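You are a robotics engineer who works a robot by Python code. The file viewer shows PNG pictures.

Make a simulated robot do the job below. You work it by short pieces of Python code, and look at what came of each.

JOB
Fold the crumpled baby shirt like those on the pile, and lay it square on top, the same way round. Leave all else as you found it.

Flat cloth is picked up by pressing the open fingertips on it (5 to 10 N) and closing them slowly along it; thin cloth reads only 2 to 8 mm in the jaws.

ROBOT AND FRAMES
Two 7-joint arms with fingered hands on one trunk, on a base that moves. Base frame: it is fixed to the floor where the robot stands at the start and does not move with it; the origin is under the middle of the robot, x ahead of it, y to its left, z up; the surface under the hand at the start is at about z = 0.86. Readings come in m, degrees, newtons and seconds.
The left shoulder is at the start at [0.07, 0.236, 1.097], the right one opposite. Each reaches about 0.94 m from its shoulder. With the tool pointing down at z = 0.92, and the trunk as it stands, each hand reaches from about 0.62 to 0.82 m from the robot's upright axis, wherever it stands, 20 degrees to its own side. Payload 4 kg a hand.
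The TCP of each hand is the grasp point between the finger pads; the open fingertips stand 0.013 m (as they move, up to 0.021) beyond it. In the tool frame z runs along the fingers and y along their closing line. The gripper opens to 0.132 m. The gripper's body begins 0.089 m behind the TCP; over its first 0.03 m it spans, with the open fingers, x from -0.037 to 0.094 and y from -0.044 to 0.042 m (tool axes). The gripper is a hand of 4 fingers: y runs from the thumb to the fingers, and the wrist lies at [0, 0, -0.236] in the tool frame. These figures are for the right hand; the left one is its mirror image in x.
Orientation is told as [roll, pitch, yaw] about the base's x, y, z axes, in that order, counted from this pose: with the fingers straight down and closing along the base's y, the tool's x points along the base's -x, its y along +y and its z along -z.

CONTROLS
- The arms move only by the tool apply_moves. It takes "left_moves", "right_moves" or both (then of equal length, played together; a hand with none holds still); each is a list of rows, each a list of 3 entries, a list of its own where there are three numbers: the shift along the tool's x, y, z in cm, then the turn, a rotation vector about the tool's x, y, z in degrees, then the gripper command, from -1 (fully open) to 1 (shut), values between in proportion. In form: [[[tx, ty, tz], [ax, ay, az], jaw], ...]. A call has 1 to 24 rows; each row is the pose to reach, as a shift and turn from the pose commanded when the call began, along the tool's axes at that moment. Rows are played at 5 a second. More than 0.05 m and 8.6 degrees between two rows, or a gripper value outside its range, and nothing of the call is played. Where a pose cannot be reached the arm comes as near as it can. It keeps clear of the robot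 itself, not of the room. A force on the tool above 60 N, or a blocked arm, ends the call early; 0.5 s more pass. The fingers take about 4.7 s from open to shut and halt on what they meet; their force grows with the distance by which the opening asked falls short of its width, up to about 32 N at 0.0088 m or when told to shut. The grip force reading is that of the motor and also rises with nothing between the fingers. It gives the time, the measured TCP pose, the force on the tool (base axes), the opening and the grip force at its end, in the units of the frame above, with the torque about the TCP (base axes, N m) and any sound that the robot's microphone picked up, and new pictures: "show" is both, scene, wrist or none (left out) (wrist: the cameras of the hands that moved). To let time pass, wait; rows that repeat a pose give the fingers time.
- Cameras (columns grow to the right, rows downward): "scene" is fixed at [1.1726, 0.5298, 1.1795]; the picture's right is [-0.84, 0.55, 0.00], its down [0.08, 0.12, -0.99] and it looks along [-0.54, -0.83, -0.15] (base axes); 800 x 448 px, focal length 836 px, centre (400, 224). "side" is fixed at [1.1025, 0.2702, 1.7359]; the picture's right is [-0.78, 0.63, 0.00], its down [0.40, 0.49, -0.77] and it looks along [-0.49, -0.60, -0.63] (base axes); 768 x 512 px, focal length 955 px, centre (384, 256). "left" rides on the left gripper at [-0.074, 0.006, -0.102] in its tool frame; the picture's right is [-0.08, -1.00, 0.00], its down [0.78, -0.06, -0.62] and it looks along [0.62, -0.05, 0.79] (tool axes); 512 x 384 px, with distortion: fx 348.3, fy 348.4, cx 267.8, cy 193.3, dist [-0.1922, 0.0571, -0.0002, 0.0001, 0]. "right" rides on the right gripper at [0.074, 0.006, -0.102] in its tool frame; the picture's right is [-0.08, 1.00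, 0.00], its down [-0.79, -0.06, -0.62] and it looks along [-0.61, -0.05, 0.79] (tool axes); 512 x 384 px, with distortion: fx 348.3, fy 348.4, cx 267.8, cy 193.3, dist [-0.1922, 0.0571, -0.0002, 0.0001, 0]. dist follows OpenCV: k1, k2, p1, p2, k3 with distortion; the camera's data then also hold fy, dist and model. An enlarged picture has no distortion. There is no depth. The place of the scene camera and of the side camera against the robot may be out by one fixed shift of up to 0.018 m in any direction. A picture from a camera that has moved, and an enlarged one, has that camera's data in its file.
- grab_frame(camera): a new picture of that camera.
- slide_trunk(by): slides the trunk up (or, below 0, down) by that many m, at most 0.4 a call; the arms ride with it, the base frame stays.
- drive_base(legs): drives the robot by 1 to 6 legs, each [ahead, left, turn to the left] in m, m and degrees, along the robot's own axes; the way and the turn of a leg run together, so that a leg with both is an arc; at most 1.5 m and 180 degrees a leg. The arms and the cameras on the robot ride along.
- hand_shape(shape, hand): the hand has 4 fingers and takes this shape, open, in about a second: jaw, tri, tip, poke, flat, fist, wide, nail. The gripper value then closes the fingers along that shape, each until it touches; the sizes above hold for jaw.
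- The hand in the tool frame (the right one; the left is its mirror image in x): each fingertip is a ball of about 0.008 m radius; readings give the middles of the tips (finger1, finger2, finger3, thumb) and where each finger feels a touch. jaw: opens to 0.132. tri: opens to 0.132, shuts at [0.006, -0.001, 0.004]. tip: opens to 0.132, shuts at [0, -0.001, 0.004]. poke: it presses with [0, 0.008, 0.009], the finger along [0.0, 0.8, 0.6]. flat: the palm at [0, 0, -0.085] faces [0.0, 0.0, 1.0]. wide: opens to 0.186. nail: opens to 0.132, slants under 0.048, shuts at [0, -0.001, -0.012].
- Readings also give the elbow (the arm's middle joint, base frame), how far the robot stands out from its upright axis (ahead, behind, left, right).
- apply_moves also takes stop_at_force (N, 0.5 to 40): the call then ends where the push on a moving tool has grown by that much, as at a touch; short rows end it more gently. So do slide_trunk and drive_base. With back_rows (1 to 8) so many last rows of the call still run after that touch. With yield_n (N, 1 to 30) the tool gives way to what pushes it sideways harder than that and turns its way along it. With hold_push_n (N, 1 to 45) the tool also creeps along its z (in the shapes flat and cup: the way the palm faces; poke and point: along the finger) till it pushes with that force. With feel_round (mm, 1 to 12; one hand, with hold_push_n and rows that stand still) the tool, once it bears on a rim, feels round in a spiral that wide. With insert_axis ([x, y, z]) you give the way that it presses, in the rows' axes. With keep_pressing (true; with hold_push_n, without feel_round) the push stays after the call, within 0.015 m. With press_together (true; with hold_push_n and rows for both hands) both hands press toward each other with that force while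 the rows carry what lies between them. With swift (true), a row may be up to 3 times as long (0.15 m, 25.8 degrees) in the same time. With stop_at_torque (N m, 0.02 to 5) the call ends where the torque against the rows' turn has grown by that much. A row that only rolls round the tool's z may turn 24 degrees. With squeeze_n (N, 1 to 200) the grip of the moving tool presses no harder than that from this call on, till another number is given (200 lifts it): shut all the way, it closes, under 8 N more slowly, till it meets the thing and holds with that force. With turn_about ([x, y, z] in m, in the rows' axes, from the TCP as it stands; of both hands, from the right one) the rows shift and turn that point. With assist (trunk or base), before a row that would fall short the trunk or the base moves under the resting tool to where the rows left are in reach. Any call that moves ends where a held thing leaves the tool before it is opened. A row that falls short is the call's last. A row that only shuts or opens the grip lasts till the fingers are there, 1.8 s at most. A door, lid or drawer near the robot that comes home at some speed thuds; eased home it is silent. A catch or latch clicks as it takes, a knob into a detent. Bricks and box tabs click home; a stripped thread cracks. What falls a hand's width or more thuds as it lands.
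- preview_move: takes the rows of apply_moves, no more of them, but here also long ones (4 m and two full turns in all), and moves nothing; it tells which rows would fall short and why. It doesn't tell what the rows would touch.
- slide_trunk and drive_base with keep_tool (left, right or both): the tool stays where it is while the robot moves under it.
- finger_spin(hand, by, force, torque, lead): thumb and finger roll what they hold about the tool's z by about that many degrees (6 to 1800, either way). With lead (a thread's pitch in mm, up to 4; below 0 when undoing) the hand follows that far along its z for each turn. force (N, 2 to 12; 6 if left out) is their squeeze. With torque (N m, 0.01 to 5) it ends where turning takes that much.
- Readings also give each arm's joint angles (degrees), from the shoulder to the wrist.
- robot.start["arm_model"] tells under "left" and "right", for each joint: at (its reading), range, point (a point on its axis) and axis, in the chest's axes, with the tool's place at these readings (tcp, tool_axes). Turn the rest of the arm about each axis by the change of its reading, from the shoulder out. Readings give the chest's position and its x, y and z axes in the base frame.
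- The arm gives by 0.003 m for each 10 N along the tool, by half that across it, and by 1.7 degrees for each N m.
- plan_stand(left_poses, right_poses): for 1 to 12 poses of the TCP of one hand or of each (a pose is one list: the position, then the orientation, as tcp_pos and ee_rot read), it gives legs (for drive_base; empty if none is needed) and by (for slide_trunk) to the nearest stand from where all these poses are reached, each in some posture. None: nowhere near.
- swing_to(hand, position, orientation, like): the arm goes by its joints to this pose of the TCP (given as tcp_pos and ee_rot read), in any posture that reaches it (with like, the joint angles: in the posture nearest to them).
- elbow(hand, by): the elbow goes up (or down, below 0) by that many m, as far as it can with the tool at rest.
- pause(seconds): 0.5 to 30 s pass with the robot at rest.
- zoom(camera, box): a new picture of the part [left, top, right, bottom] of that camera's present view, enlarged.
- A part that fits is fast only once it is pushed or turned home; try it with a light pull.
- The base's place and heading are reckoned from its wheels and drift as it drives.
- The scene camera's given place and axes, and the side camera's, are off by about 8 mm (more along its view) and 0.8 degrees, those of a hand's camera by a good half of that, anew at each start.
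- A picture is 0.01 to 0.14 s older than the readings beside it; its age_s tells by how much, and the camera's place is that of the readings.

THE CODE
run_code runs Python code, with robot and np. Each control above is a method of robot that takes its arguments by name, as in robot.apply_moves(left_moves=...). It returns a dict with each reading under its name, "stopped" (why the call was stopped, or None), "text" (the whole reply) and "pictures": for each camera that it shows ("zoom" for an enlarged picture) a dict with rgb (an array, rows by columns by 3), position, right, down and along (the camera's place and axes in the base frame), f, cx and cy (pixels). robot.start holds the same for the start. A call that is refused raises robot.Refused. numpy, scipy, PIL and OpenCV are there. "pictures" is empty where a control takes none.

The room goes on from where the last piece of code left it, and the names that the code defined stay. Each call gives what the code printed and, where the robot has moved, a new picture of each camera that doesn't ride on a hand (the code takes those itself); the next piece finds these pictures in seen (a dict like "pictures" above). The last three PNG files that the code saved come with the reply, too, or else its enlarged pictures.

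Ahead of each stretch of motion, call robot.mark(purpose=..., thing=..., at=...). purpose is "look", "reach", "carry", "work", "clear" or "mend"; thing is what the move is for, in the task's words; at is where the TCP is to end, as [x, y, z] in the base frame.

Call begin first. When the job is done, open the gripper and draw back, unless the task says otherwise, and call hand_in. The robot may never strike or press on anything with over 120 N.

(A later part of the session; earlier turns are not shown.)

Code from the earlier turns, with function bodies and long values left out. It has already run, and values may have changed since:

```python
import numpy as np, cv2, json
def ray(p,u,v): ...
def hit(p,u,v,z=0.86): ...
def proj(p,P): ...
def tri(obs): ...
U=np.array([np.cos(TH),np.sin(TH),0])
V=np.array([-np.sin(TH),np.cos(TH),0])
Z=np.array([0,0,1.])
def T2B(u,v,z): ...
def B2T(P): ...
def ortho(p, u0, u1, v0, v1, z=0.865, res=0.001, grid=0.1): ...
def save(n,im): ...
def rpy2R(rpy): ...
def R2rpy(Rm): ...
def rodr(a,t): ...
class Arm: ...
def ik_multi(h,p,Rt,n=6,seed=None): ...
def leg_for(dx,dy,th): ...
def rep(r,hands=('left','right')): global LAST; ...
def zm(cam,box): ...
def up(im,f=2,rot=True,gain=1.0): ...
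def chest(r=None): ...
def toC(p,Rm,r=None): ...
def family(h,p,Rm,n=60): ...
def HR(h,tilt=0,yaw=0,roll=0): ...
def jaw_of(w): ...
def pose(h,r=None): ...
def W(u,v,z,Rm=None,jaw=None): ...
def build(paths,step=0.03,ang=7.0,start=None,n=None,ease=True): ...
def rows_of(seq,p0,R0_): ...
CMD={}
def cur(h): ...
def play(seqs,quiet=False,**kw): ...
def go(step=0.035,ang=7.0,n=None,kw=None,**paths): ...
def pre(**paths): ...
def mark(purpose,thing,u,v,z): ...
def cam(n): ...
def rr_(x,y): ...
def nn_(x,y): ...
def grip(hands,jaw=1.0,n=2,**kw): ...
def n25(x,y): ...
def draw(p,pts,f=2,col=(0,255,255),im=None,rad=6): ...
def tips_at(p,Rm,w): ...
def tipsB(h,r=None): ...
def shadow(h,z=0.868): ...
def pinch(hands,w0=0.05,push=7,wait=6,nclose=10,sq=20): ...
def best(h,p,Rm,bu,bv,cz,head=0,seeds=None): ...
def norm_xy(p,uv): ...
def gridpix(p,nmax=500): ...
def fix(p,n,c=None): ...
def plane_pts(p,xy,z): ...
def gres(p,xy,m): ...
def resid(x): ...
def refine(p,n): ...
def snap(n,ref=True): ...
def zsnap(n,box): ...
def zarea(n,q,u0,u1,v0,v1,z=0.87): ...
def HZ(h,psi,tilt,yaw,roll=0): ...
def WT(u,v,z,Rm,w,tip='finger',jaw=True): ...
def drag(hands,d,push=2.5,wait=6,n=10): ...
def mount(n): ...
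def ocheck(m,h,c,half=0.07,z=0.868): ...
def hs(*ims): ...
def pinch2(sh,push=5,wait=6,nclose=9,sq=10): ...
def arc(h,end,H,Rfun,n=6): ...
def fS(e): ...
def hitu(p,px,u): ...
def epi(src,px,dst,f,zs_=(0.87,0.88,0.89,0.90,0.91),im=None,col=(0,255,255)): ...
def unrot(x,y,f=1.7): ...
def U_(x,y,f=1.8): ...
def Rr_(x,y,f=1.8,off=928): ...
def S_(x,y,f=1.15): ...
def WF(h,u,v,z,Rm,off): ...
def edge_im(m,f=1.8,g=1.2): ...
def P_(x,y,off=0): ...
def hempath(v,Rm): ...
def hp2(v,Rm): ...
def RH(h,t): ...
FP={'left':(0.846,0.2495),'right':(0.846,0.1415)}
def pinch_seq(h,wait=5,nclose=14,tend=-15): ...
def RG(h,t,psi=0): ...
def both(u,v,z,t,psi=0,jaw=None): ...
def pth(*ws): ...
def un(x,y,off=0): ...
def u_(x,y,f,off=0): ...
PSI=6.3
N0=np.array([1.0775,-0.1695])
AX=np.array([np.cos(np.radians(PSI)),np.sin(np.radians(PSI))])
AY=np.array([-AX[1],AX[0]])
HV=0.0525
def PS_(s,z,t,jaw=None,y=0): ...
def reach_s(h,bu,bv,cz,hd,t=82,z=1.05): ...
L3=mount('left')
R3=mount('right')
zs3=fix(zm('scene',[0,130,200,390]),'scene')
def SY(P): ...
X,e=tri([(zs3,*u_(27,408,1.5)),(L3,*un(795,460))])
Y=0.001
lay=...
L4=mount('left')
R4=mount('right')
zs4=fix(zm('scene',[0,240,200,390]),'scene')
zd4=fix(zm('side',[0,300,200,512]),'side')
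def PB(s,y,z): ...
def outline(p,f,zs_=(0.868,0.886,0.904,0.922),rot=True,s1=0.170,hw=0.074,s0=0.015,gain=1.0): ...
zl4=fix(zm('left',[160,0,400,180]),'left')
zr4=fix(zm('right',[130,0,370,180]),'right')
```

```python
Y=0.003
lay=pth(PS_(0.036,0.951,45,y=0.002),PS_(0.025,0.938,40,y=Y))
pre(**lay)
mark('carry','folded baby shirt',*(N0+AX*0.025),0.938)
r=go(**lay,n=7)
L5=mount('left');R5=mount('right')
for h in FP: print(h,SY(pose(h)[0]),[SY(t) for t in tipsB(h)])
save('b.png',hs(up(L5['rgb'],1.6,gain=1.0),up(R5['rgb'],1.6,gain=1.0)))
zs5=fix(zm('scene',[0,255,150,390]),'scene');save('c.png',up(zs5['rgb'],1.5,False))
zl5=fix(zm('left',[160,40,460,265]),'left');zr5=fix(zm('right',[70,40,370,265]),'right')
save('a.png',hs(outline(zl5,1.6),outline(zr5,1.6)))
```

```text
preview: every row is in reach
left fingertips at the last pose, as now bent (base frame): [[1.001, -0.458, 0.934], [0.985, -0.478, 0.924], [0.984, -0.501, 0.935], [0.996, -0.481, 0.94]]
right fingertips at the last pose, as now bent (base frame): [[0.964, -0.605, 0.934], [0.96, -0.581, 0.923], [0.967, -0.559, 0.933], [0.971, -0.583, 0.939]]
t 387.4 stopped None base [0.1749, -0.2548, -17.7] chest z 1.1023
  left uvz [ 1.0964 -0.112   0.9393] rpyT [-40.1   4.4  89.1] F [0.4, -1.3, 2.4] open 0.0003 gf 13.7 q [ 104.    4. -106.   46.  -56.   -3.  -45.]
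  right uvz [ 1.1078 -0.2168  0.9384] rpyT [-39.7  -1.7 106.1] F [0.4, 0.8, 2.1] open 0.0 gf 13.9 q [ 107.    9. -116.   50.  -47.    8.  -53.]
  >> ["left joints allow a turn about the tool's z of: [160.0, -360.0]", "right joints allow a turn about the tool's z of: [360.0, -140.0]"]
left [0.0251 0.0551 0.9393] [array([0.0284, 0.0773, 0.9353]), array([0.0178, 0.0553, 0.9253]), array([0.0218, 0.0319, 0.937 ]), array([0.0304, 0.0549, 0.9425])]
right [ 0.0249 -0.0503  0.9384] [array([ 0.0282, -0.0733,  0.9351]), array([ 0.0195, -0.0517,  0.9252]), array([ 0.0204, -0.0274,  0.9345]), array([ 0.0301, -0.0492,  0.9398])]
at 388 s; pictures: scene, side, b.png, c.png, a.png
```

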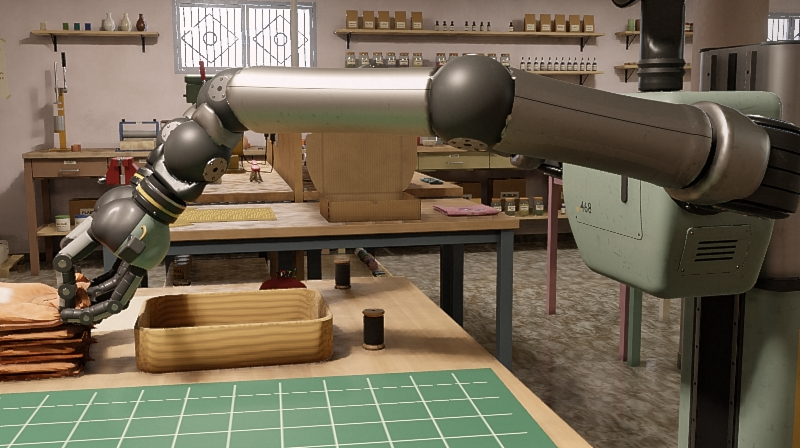

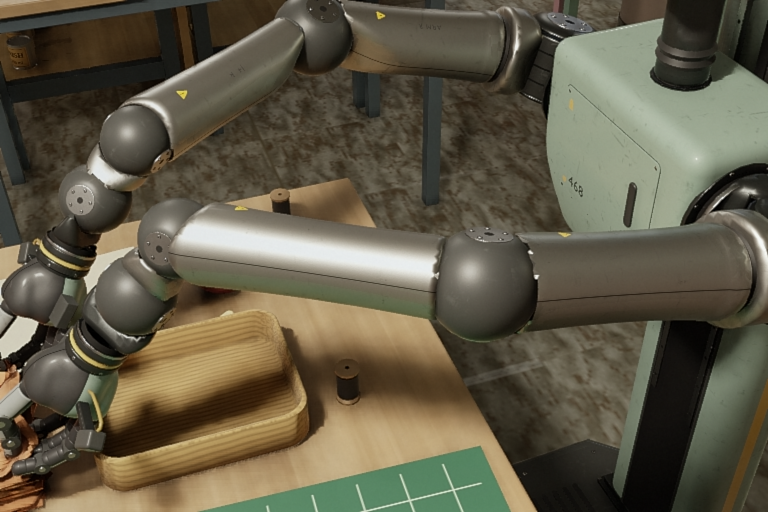

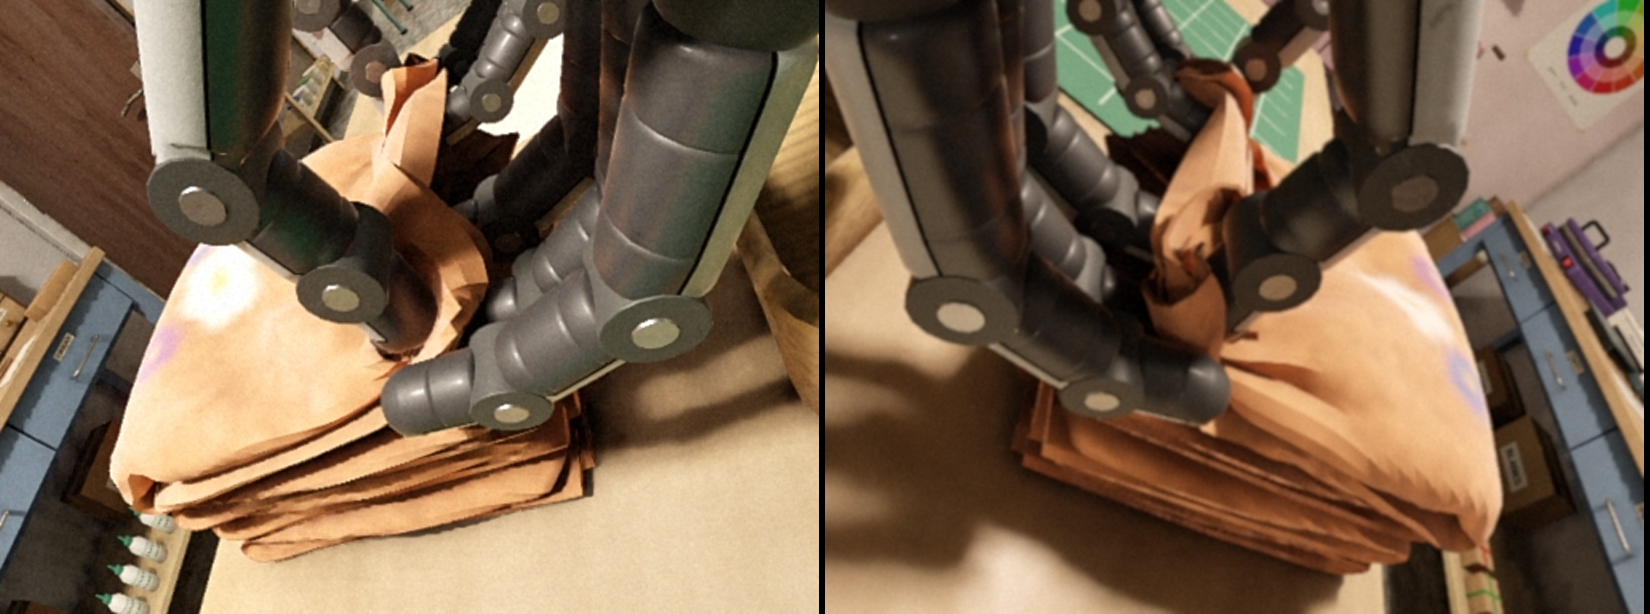

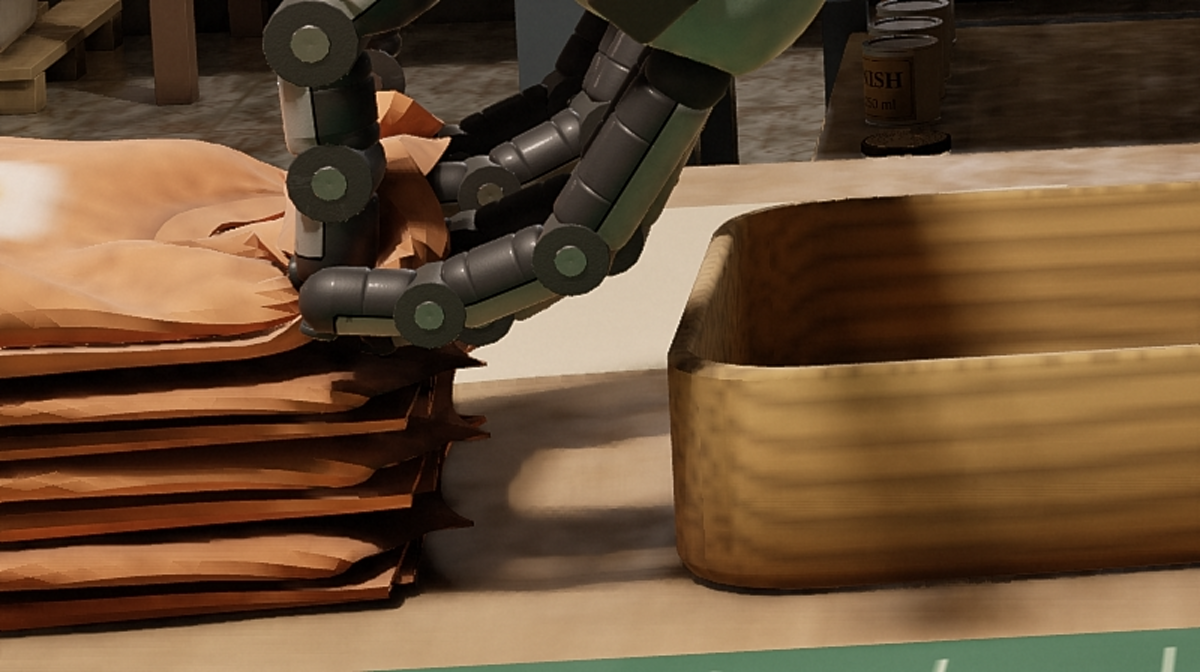

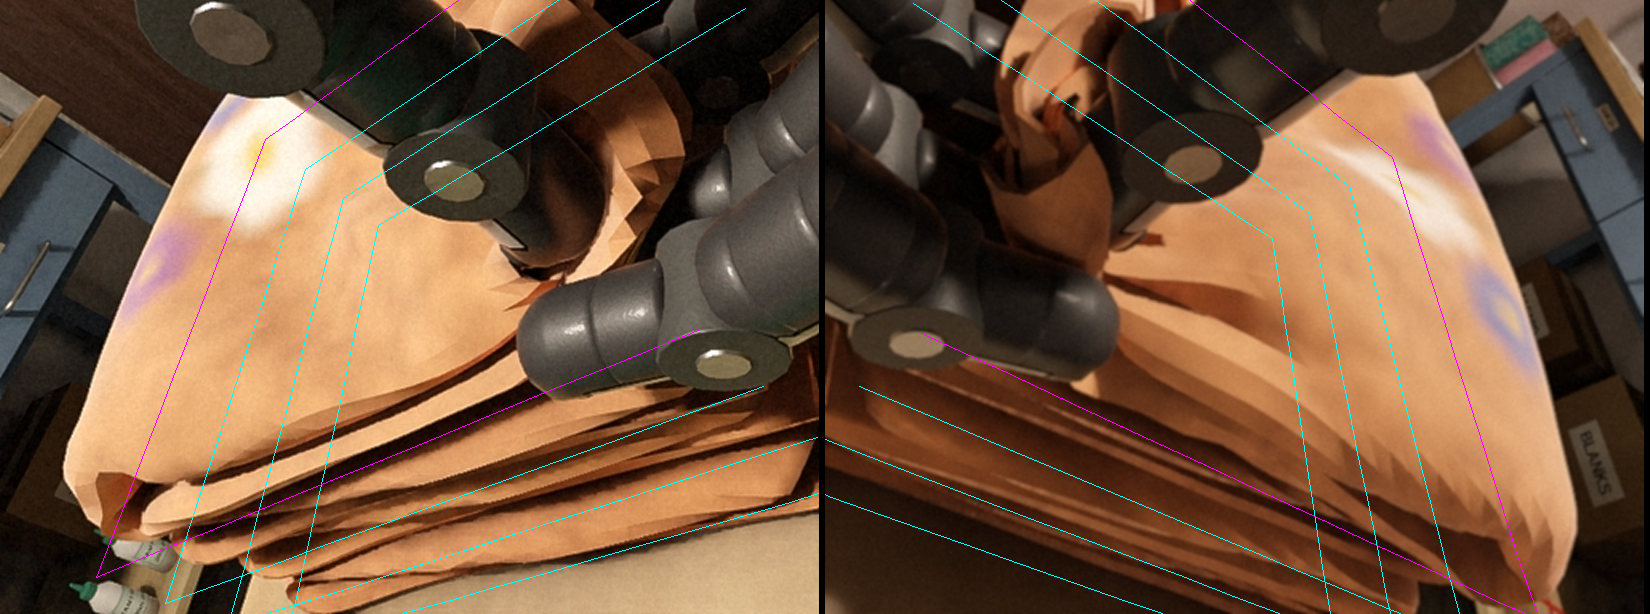

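```python
def PF(s,z,t,w,tip='finger',y=0.003,hv=None):
    out={};hv=hv or HV
    for h,sg in (('left',1),('right',-1)):
        c=N0+AX*s+AY*(y+sg*hv);out[h]=WT(c[0],c[1],z,RG(h,t,PSI),w,tip)
    return out
CMD.clear()
rel=pth(PF(0.021,0.932,40,0.012),PF(0.013,0.932,39,0.036))
mark('clear','folded baby shirt',*(N0+AX*0.03),0.952)
r=go(**rel,n=9)
L6=mount('left');R6=mount('right')
for h in FP: print(h,SY(pose(h)[0]),[SY(t) for t in tipsB(h)])
save('b.png',hs(up(L6['rgb'],1.6,gain=1.0),up(R6['rgb'],1.6,gain=1.0)))
zs6=fix(zm('scene',[0,255,150,390]),'scene');save('c.png',up(zs6['rgb'],1.5,False))
zl6=fix(zm('left',[130,80,410,290]),'left');zr6=fix(zm('right',[130,80,410,290]),'right')
save('a.png',hs(up(zl6['rgb'],1.6),up(zr6['rgb'],1.6)))
```

```text
t 390.6 stopped None base [0.1749, -0.2548, -17.7] chest z 1.1023
  left uvz [ 1.1015 -0.11    0.9505] rpyT [-39.4   4.7  89.7] F [0.8, -0.4, 0.5] open 0.0351 gf 0.1 q [ 105.    2. -106.   42.  -57.   -1.  -47.]
  right uvz [ 1.1131 -0.2124  0.9513] rpyT [-38.6  -2.2 106. ] F [0.3, 0.0, -0.9] open 0.0354 gf 0.1 q [ 108.    6. -117.   44.  -48.   12.  -54.]
  >> ["left joints allow a turn about the tool's z of: [150.0, -360.0]", "right joints allow a turn about the tool's z of: [360.0, -140.0]"]
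left [0.0304 0.0565 0.9505] [array([0.0157, 0.079 , 0.928 ]), array([0.0132, 0.0564, 0.9309]), array([0.0116, 0.034 , 0.9313]), array([0.0537, 0.0558, 0.9647])]
right [ 0.0307 -0.0466  0.9513] [array([ 0.0172, -0.0717,  0.93  ]), array([ 0.0135, -0.0489,  0.9301]), array([ 0.0098, -0.0263,  0.9321]), array([ 0.0553, -0.0434,  0.9657])]
at 391 s; pictures: scene, side, b.png, c.png, a.png
```

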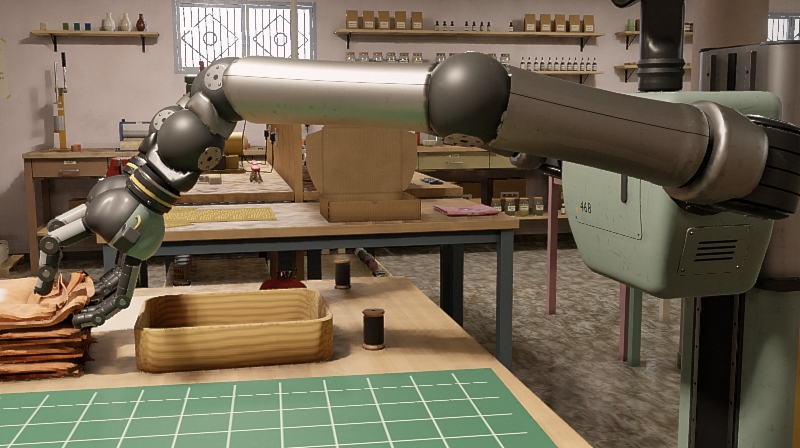

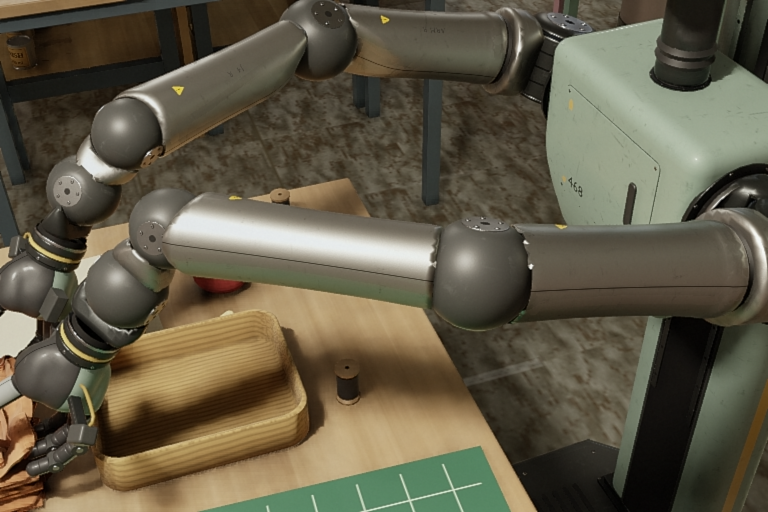

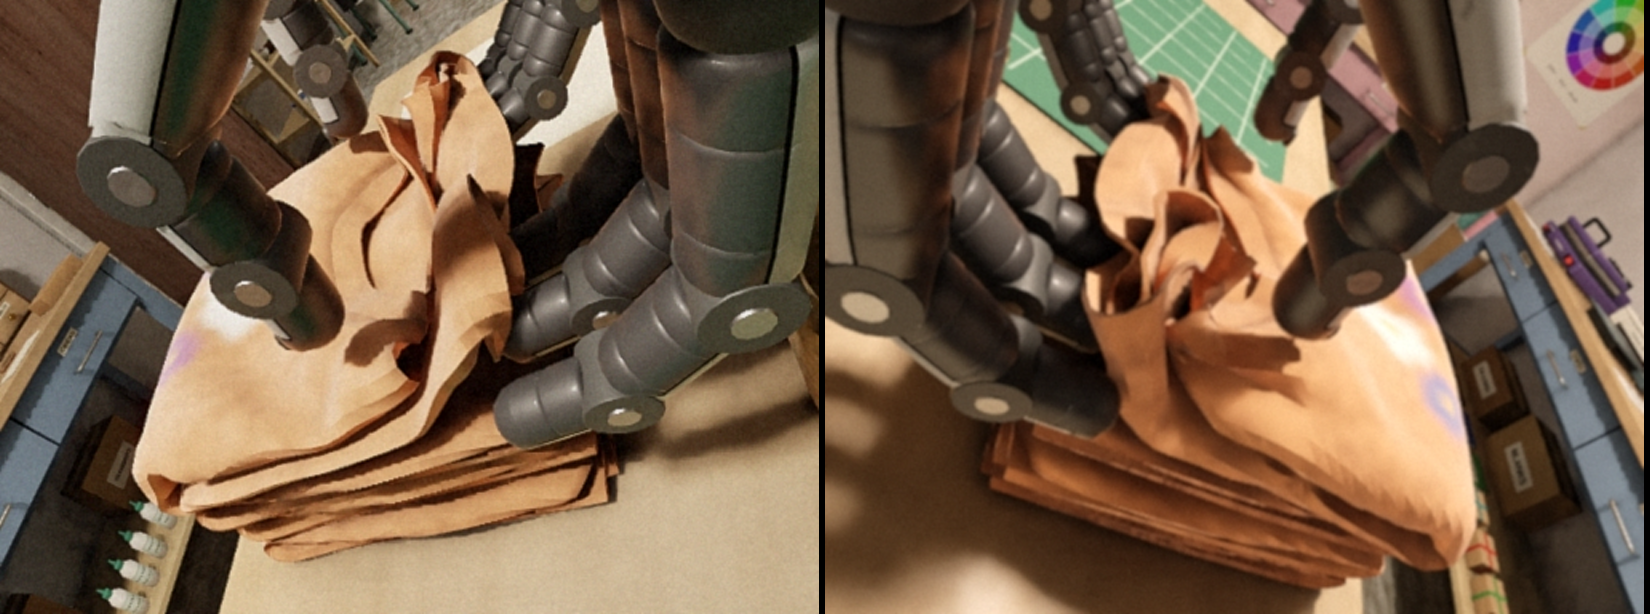

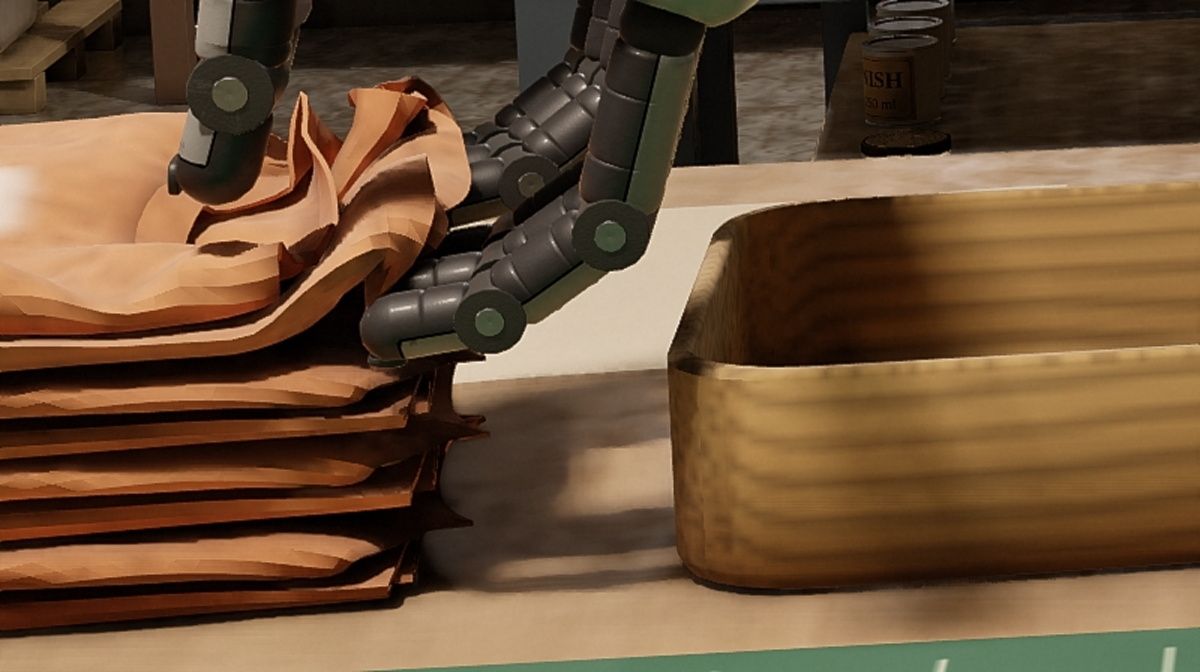

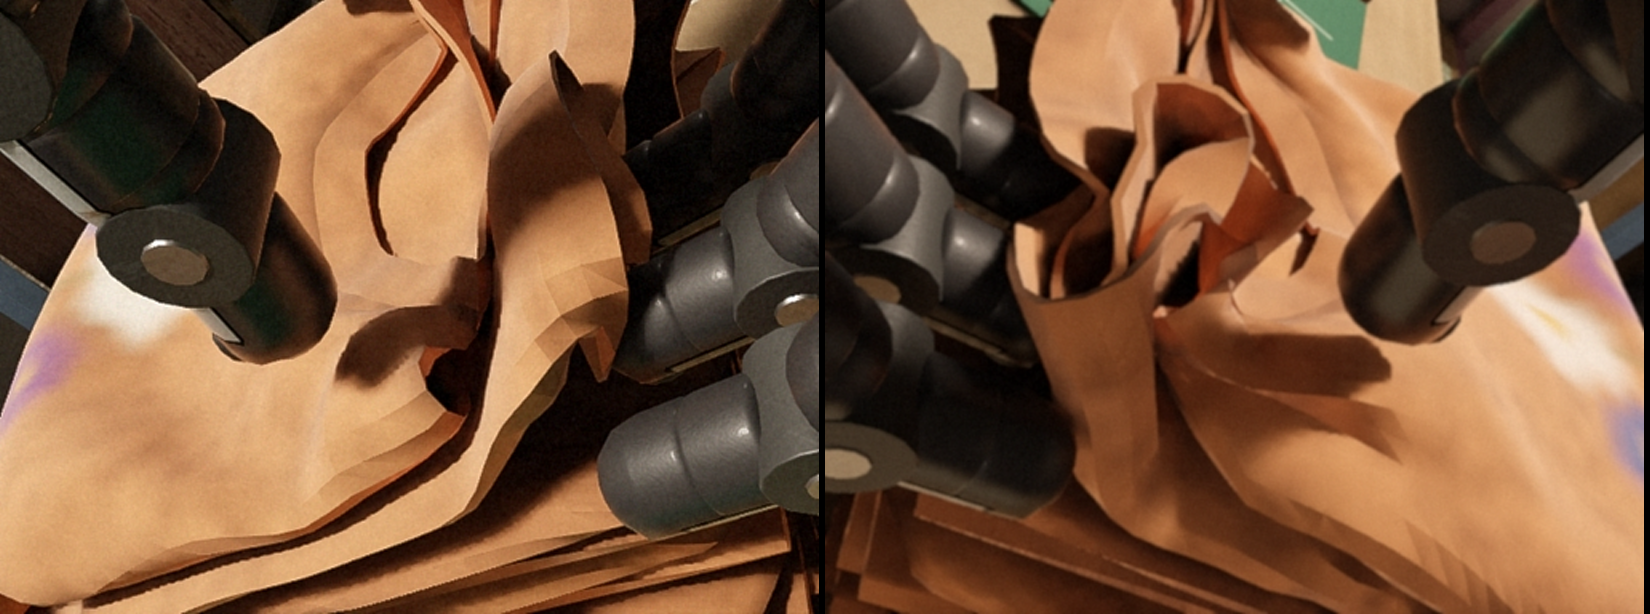

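```python
rel=pth(PF(0.0,0.934,38,0.036),PF(-0.017,0.942,37,0.036))
pre(**rel)
mark('clear','folded baby shirt',*(N0+AX*0.0),0.962)
r=go(**rel,n=8)
L7=mount('left');R7=mount('right')
for h in FP: print(h,SY(pose(h)[0]),[SY(t) for t in tipsB(h)])
save('b.png',hs(up(L7['rgb'],1.6,gain=1.0),up(R7['rgb'],1.6,gain=1.0)))
zs7=fix(zm('scene',[0,255,150,390]),'scene');save('c.png',up(zs7['rgb'],1.5,False))
zl7=fix(zm('left',[180,60,460,270]),'left');zr7=fix(zm('right',[80,60,360,270]),'right')
save('a.png',hs(up(zl7['rgb'],1.6),up(zr7['rgb'],1.6)))
```

```text
preview: every row is in reach
left fingertips at the last pose, as now bent (base frame): [[0.959, -0.449, 0.941], [0.951, -0.47, 0.942], [0.943, -0.492, 0.944], [0.991, -0.482, 0.975]]
right fingertips at the last pose, as now bent (base frame): [[0.923, -0.595, 0.941], [0.925, -0.572, 0.942], [0.927, -0.549, 0.943], [0.967, -0.576, 0.975]]
t 392.6 stopped None base [0.1749, -0.2548, -17.7] chest z 1.1016
  left uvz [ 1.0713 -0.1149  0.9621] rpyT [-37.    4.6  89.9] F [0.9, -0.5, 0.4] open 0.0351 gf 0.1 q [ 108.    4. -107.   50.  -60.   -0.  -41.]
  right uvz [ 1.0825 -0.2168  0.9613] rpyT [-36.8  -2.  105.9] F [-0.4, 0.0, -0.4] open 0.0354 gf 0.0 q [ 111.   10. -114.   54.  -52.    9.  -51.]
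  >> ["left joints allow a turn about the tool's z of: [160.0, -360.0]", "right joints allow a turn about the tool's z of: [360.0, -140.0]"]
left [-0.0002  0.0549  0.9621] [array([-0.0158,  0.0775,  0.9403]), array([-0.0182,  0.0549,  0.9432]), array([-0.0198,  0.0325,  0.9435]), array([0.0236, 0.0541, 0.9754])]
right [-0.0002 -0.0476  0.9613] [array([-0.0143, -0.0729,  0.9407]), array([-0.0179, -0.0501,  0.9407]), array([-0.0216, -0.0275,  0.9426]), array([ 0.0249, -0.0443,  0.9749])]
at 393 s; pictures: scene, side, b.png, c.png, a.png
```

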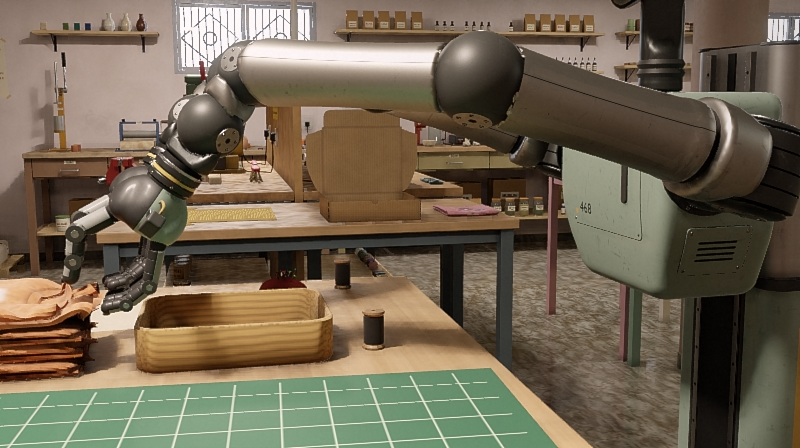

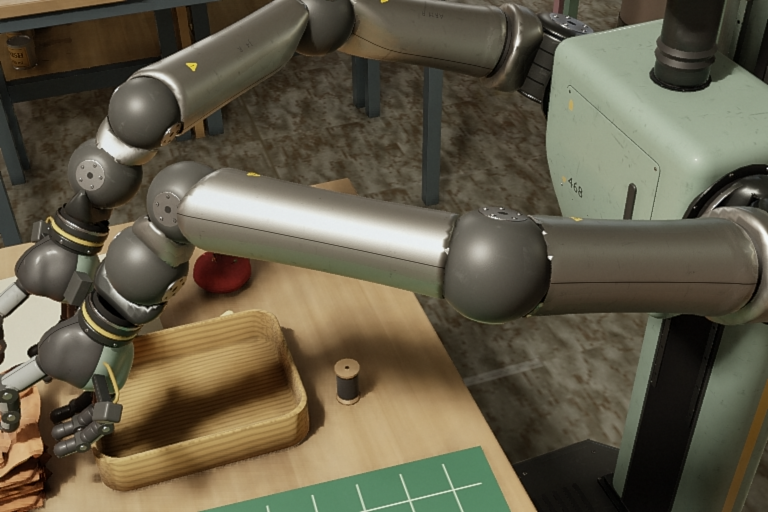

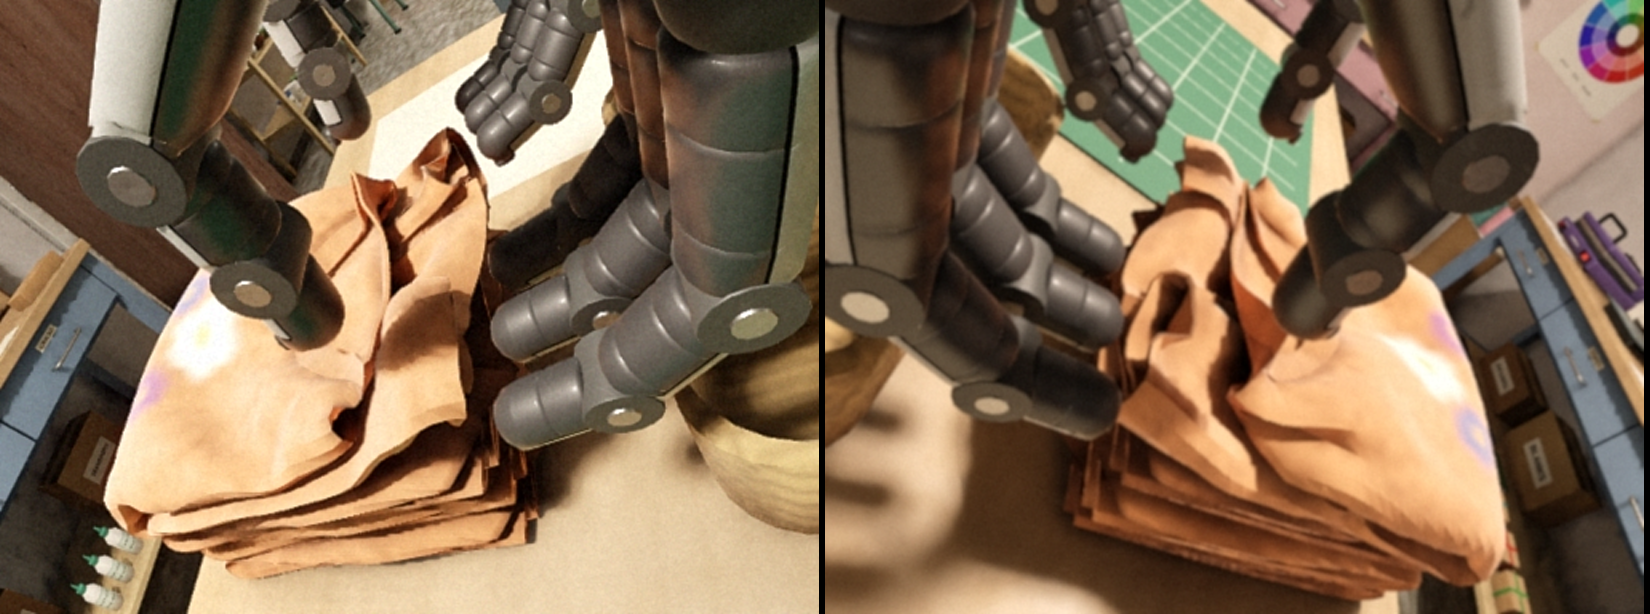

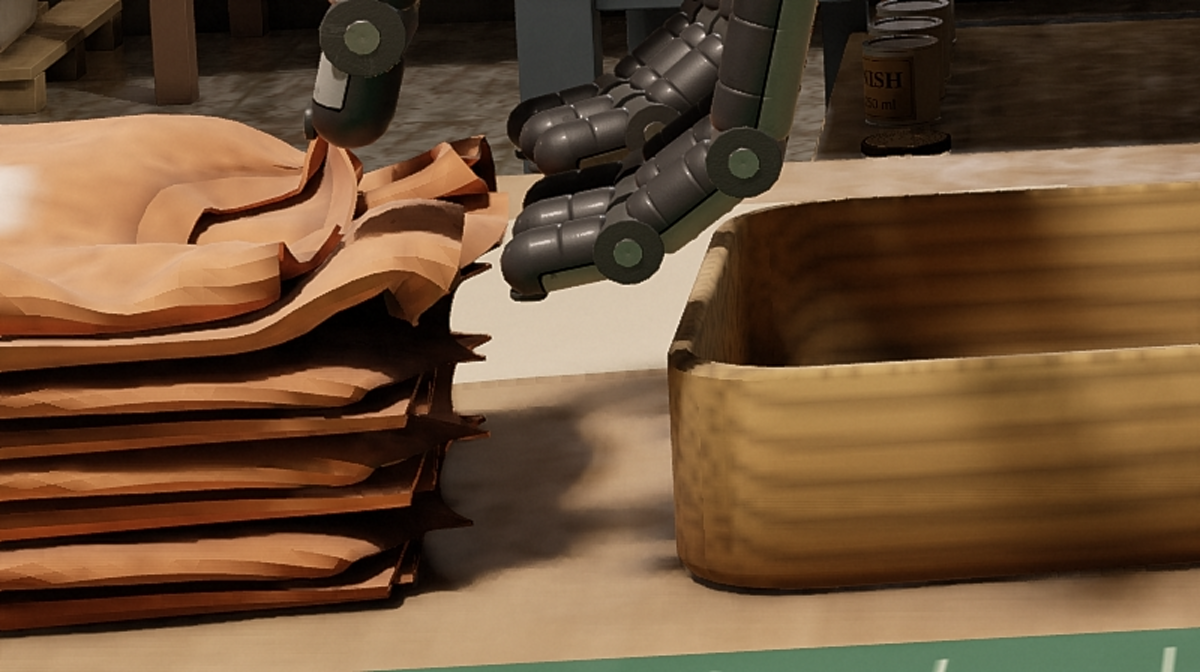

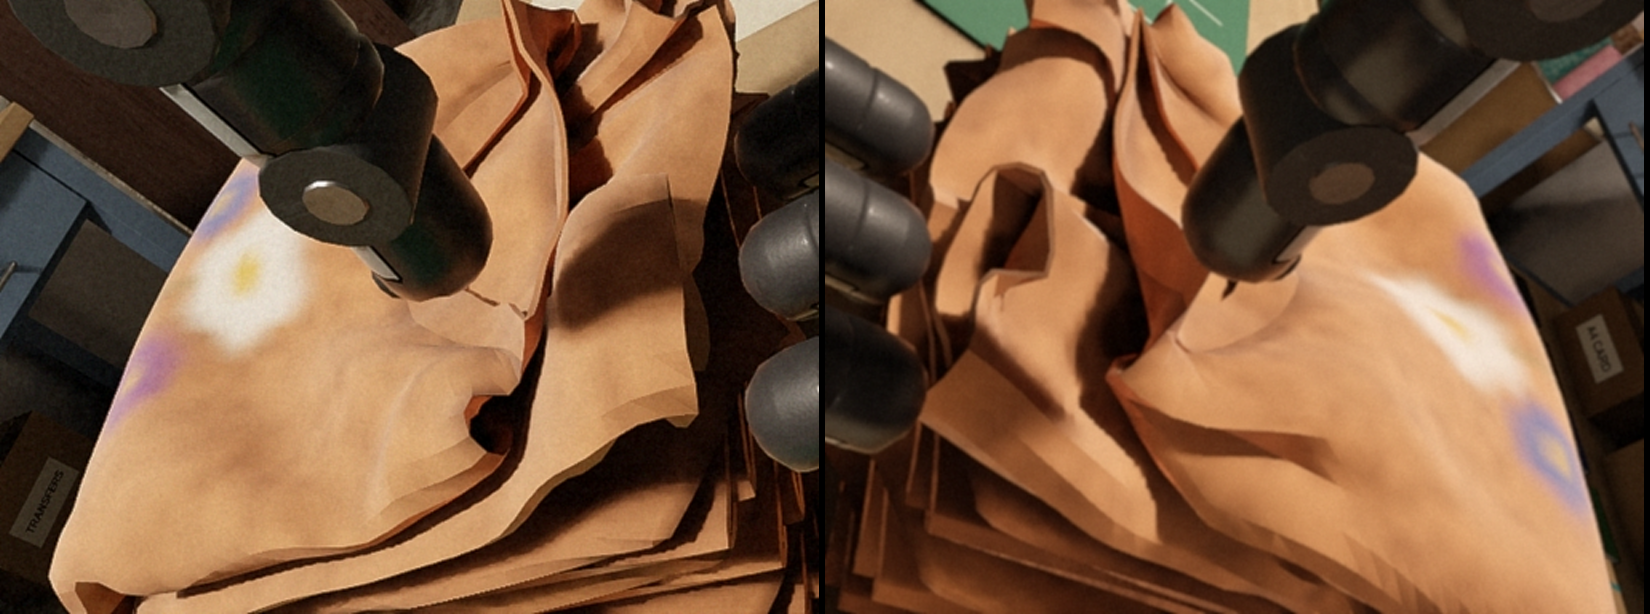

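```python
def unz(x,y,off=0,f=1.6): return (511-((x-off+0.5)/f-0.5),383-((y+0.5)/f-0.5))
zd7=fix(zm('side',[0,370,140,512]),'side')
for nm,obs in (('white',[(zl7,*unz(246,274)),(zr7,*unz(1452,325,825))]),('purple',[(zl7,*unz(150,378)),(zr7,*unz(1492,272,825))]),
               ('NL',[(zl7,*unz(527,318)),(zs7,*u_(338,228,1.5))]),('NR',[(zl7,*unz(505,0)),(zs7,*u_(318,140,1.5))]),
               ('L shoulder corner',[(zl7,*unz(508,450)),(zs7,*u_(279,298,1.5))]),('L hem corner',[(zl7,*unz(697,415)),(zs7,*u_(418,322,1.5))]),('L hem flap corner',[(zl7,*unz(668,177)),(zs7,*u_(465,207,1.5))])):
    X,e=tri(obs);print(nm,SY(X),np.round(e,4))
save('a.png',up(zd7['rgb'],1.6,False))
def orthoS(p,z,res=0.0004):
    ss=np.arange(0.21,-0.03,-res);ys=np.arange(0.11,-0.11,-res);S,Yy=np.meshgrid(ss,ys,indexing='ij')
    uu=N0[0]+AX[0]*S+AY[0]*Yy;vv=N0[1]+AX[1]*S+AY[1]*Yy
    P=uu[...,None]*U+vv[...,None]*V+z*Z;q=proj(p,P.reshape(-1,3)).reshape(*S.shape,3)
    Pc=P-np.array(p['position']);bad=(q[...,2]<0.01)|(((Pc@p['right'])**2+(Pc@p['down'])**2)/np.maximum(q[...,2],1e-3)**2>1.6)
    mx=q[...,0].astype(np.float32);mx[bad]=-10
    im=cv2.remap(np.ascontiguousarray(p['rgb']),mx,q[...,1].astype(np.float32),cv2.INTER_CUBIC)
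    ol=np.array([(0,0.042),(0.028,0.073),(0.172,0.073),(0.172,-0.073),(0.028,-0.073),(0,-0.042),(0.014,0)])
    cv2.polylines(im,[np.c_[(0.11-ol[:,1])/res,(0.21-ol[:,0])/res].astype(np.int32)],True,(0,255,255),1)
    cv2.circle(im,(int(0.11/res),int((0.21-0.102)/res)),4,(255,0,255),1)
    return im
save('b.png',hs(orthoS(L7,0.936),orthoS(R7,0.936),orthoS(zd7,0.936)))
```

```text
white [ 0.1164 -0.002   0.9512] [0.001 0.001]
purple [0.1363 0.023  0.9547] [0.0016 0.0016]
NL [0.0293 0.046  0.9442] [0. 0.]
NR [ 0.0409 -0.0593  0.9472] [0.0025 0.0025]
L shoulder corner [0.042  0.0611 0.9317] [0.0002 0.0002]
L hem corner [0.011  0.0597 0.9224] [0.0013 0.0013]
L hem flap corner [0.0014 0.0259 0.9427] [0.0002 0.0002]
at 393 s; pictures: a.png, b.png
```

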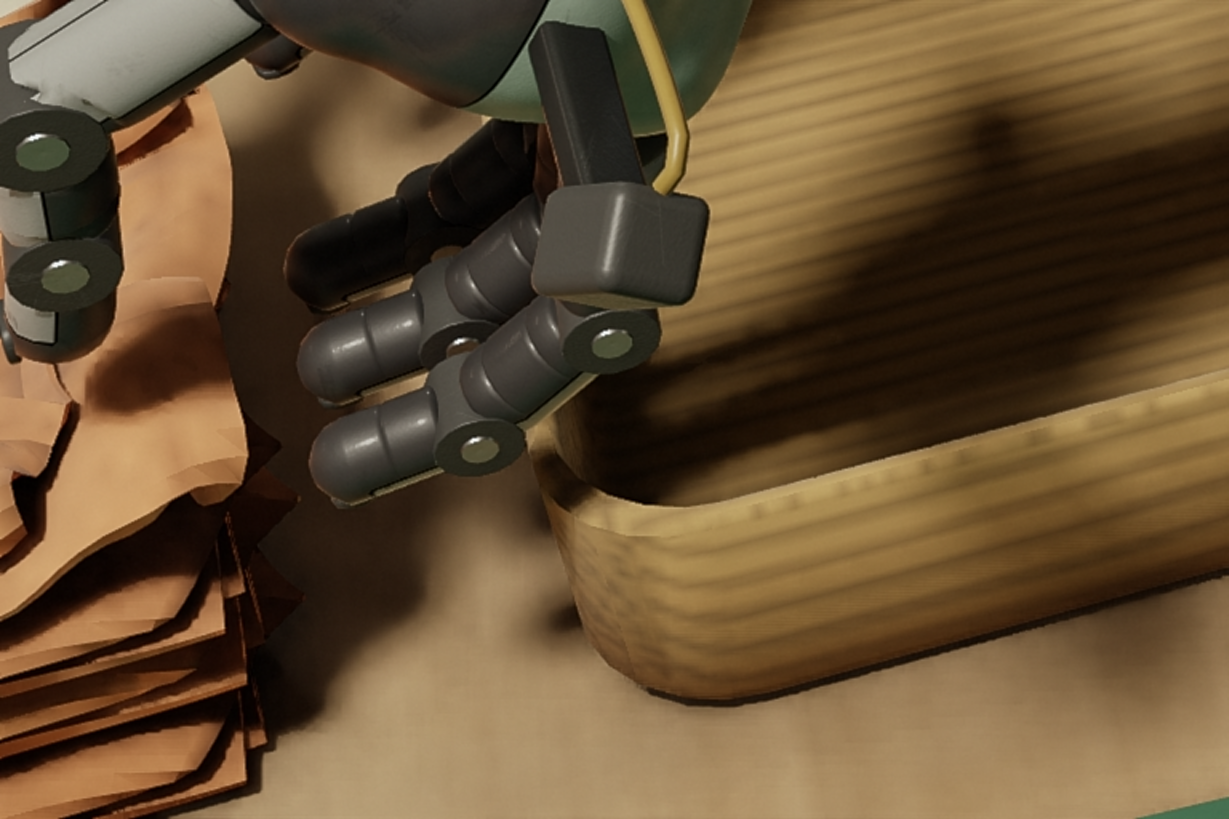

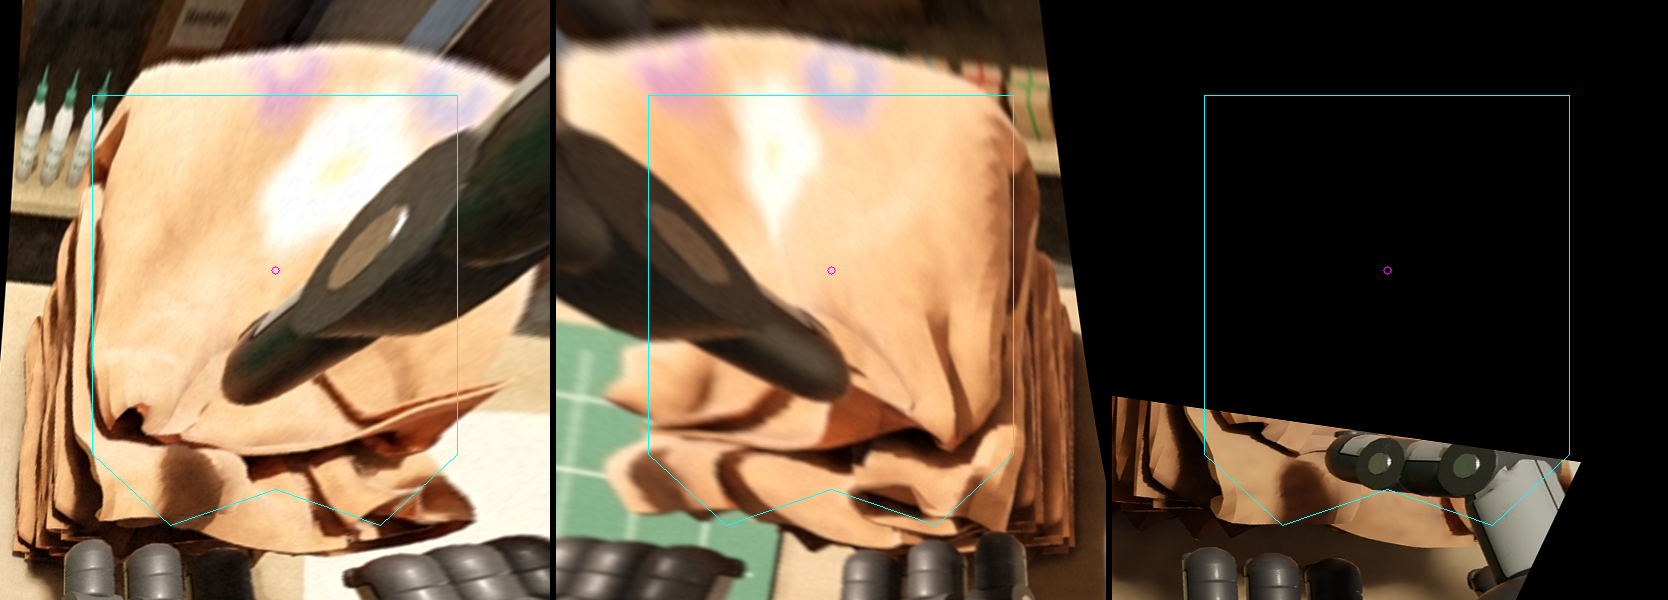

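```python
def PF2(sl,zl_,sr,zr_,t,w,yl=0.047,yr=-0.05):
    out={}
    for h,s,z,y in (('left',sl,zl_,yl),('right',sr,zr_,yr)):
        c=N0+AX*s+AY*y;out[h]=WT(c[0],c[1],z,RG(h,t,PSI),w,'finger')
    return out
ap=pth(PF2(-0.012,0.957,-0.012,0.957,36,0.034,0.052,-0.05),PF2(0.010,0.961,0.012,0.962,35,0.032),PF2(0.016,0.95,0.020,0.951,35,0.032),PF2(0.017,0.937,0.021,0.937,35,0.032))
pre(**ap)
mark('reach','collar of the folded baby shirt',*(N0+AX*0.036),0.955)
r=go(**ap,n=11)
def looks(tag):
    global LL,RR_,ZS,ZL,ZR
    LL=mount('left');RR_=mount('right')
    for h in FP: print(h,SY(pose(h)[0]),[SY(t) for t in tipsB(h)])
    save('b.png',hs(up(LL['rgb'],1.6,gain=1.0),up(RR_['rgb'],1.6,gain=1.0)))
    ZS=fix(zm('scene',[0,255,150,390]),'scene');save('c.png',up(ZS['rgb'],1.5,False))
    ZL=fix(zm('left',[140,80,420,290]),'left');ZR=fix(zm('right',[120,80,400,290]),'right')
    save('a.png',hs(up(ZL['rgb'],1.6),up(ZR['rgb'],1.6)))
looks(8)
```

```text
preview: every row is in reach
left fingertips at the last pose, as now bent (base frame): [[0.989, -0.465, 0.934], [0.981, -0.486, 0.936], [0.973, -0.508, 0.937], [1.022, -0.498, 0.967]]
right fingertips at the last pose, as now bent (base frame): [[0.959, -0.604, 0.935], [0.961, -0.581, 0.936], [0.963, -0.558, 0.937], [1.005, -0.586, 0.968]]
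t 396.0 stopped None base [0.1749, -0.2548, -17.7] chest z 1.1024
  left uvz [ 1.1064 -0.1196  0.9552] rpyT [-34.9   5.2  89.4] F [0.6, -0.4, 0.9] open 0.0312 gf 0.0 q [ 106.   -9. -123.   25.  -54.   21.  -44.]
  right uvz [ 1.1222 -0.2125  0.9555] rpyT [-34.8  -2.8 106. ] F [-0.1, 0.1, 0.0] open 0.0321 gf 0.1 q [ 105.   -4. -124.   24.  -51.   28.  -57.]
  >> ["left joints allow a turn about the tool's z of: [150.0, -220.0]", "right joints allow a turn about the tool's z of: [230.0, -140.0]"]
left [0.0342 0.0464 0.9552] [array([0.0201, 0.0701, 0.9359]), array([0.0183, 0.0465, 0.9364]), array([0.0148, 0.024 , 0.9391]), array([0.0582, 0.0446, 0.9667])]
right [ 0.0397 -0.0477  0.9555] [array([ 0.0273, -0.0723,  0.9367]), array([ 0.022 , -0.0505,  0.9369]), array([ 0.019 , -0.0269,  0.9389]), array([ 0.0631, -0.0443,  0.9677])]
at 396 s; pictures: scene, side, b.png, c.png, a.png
```

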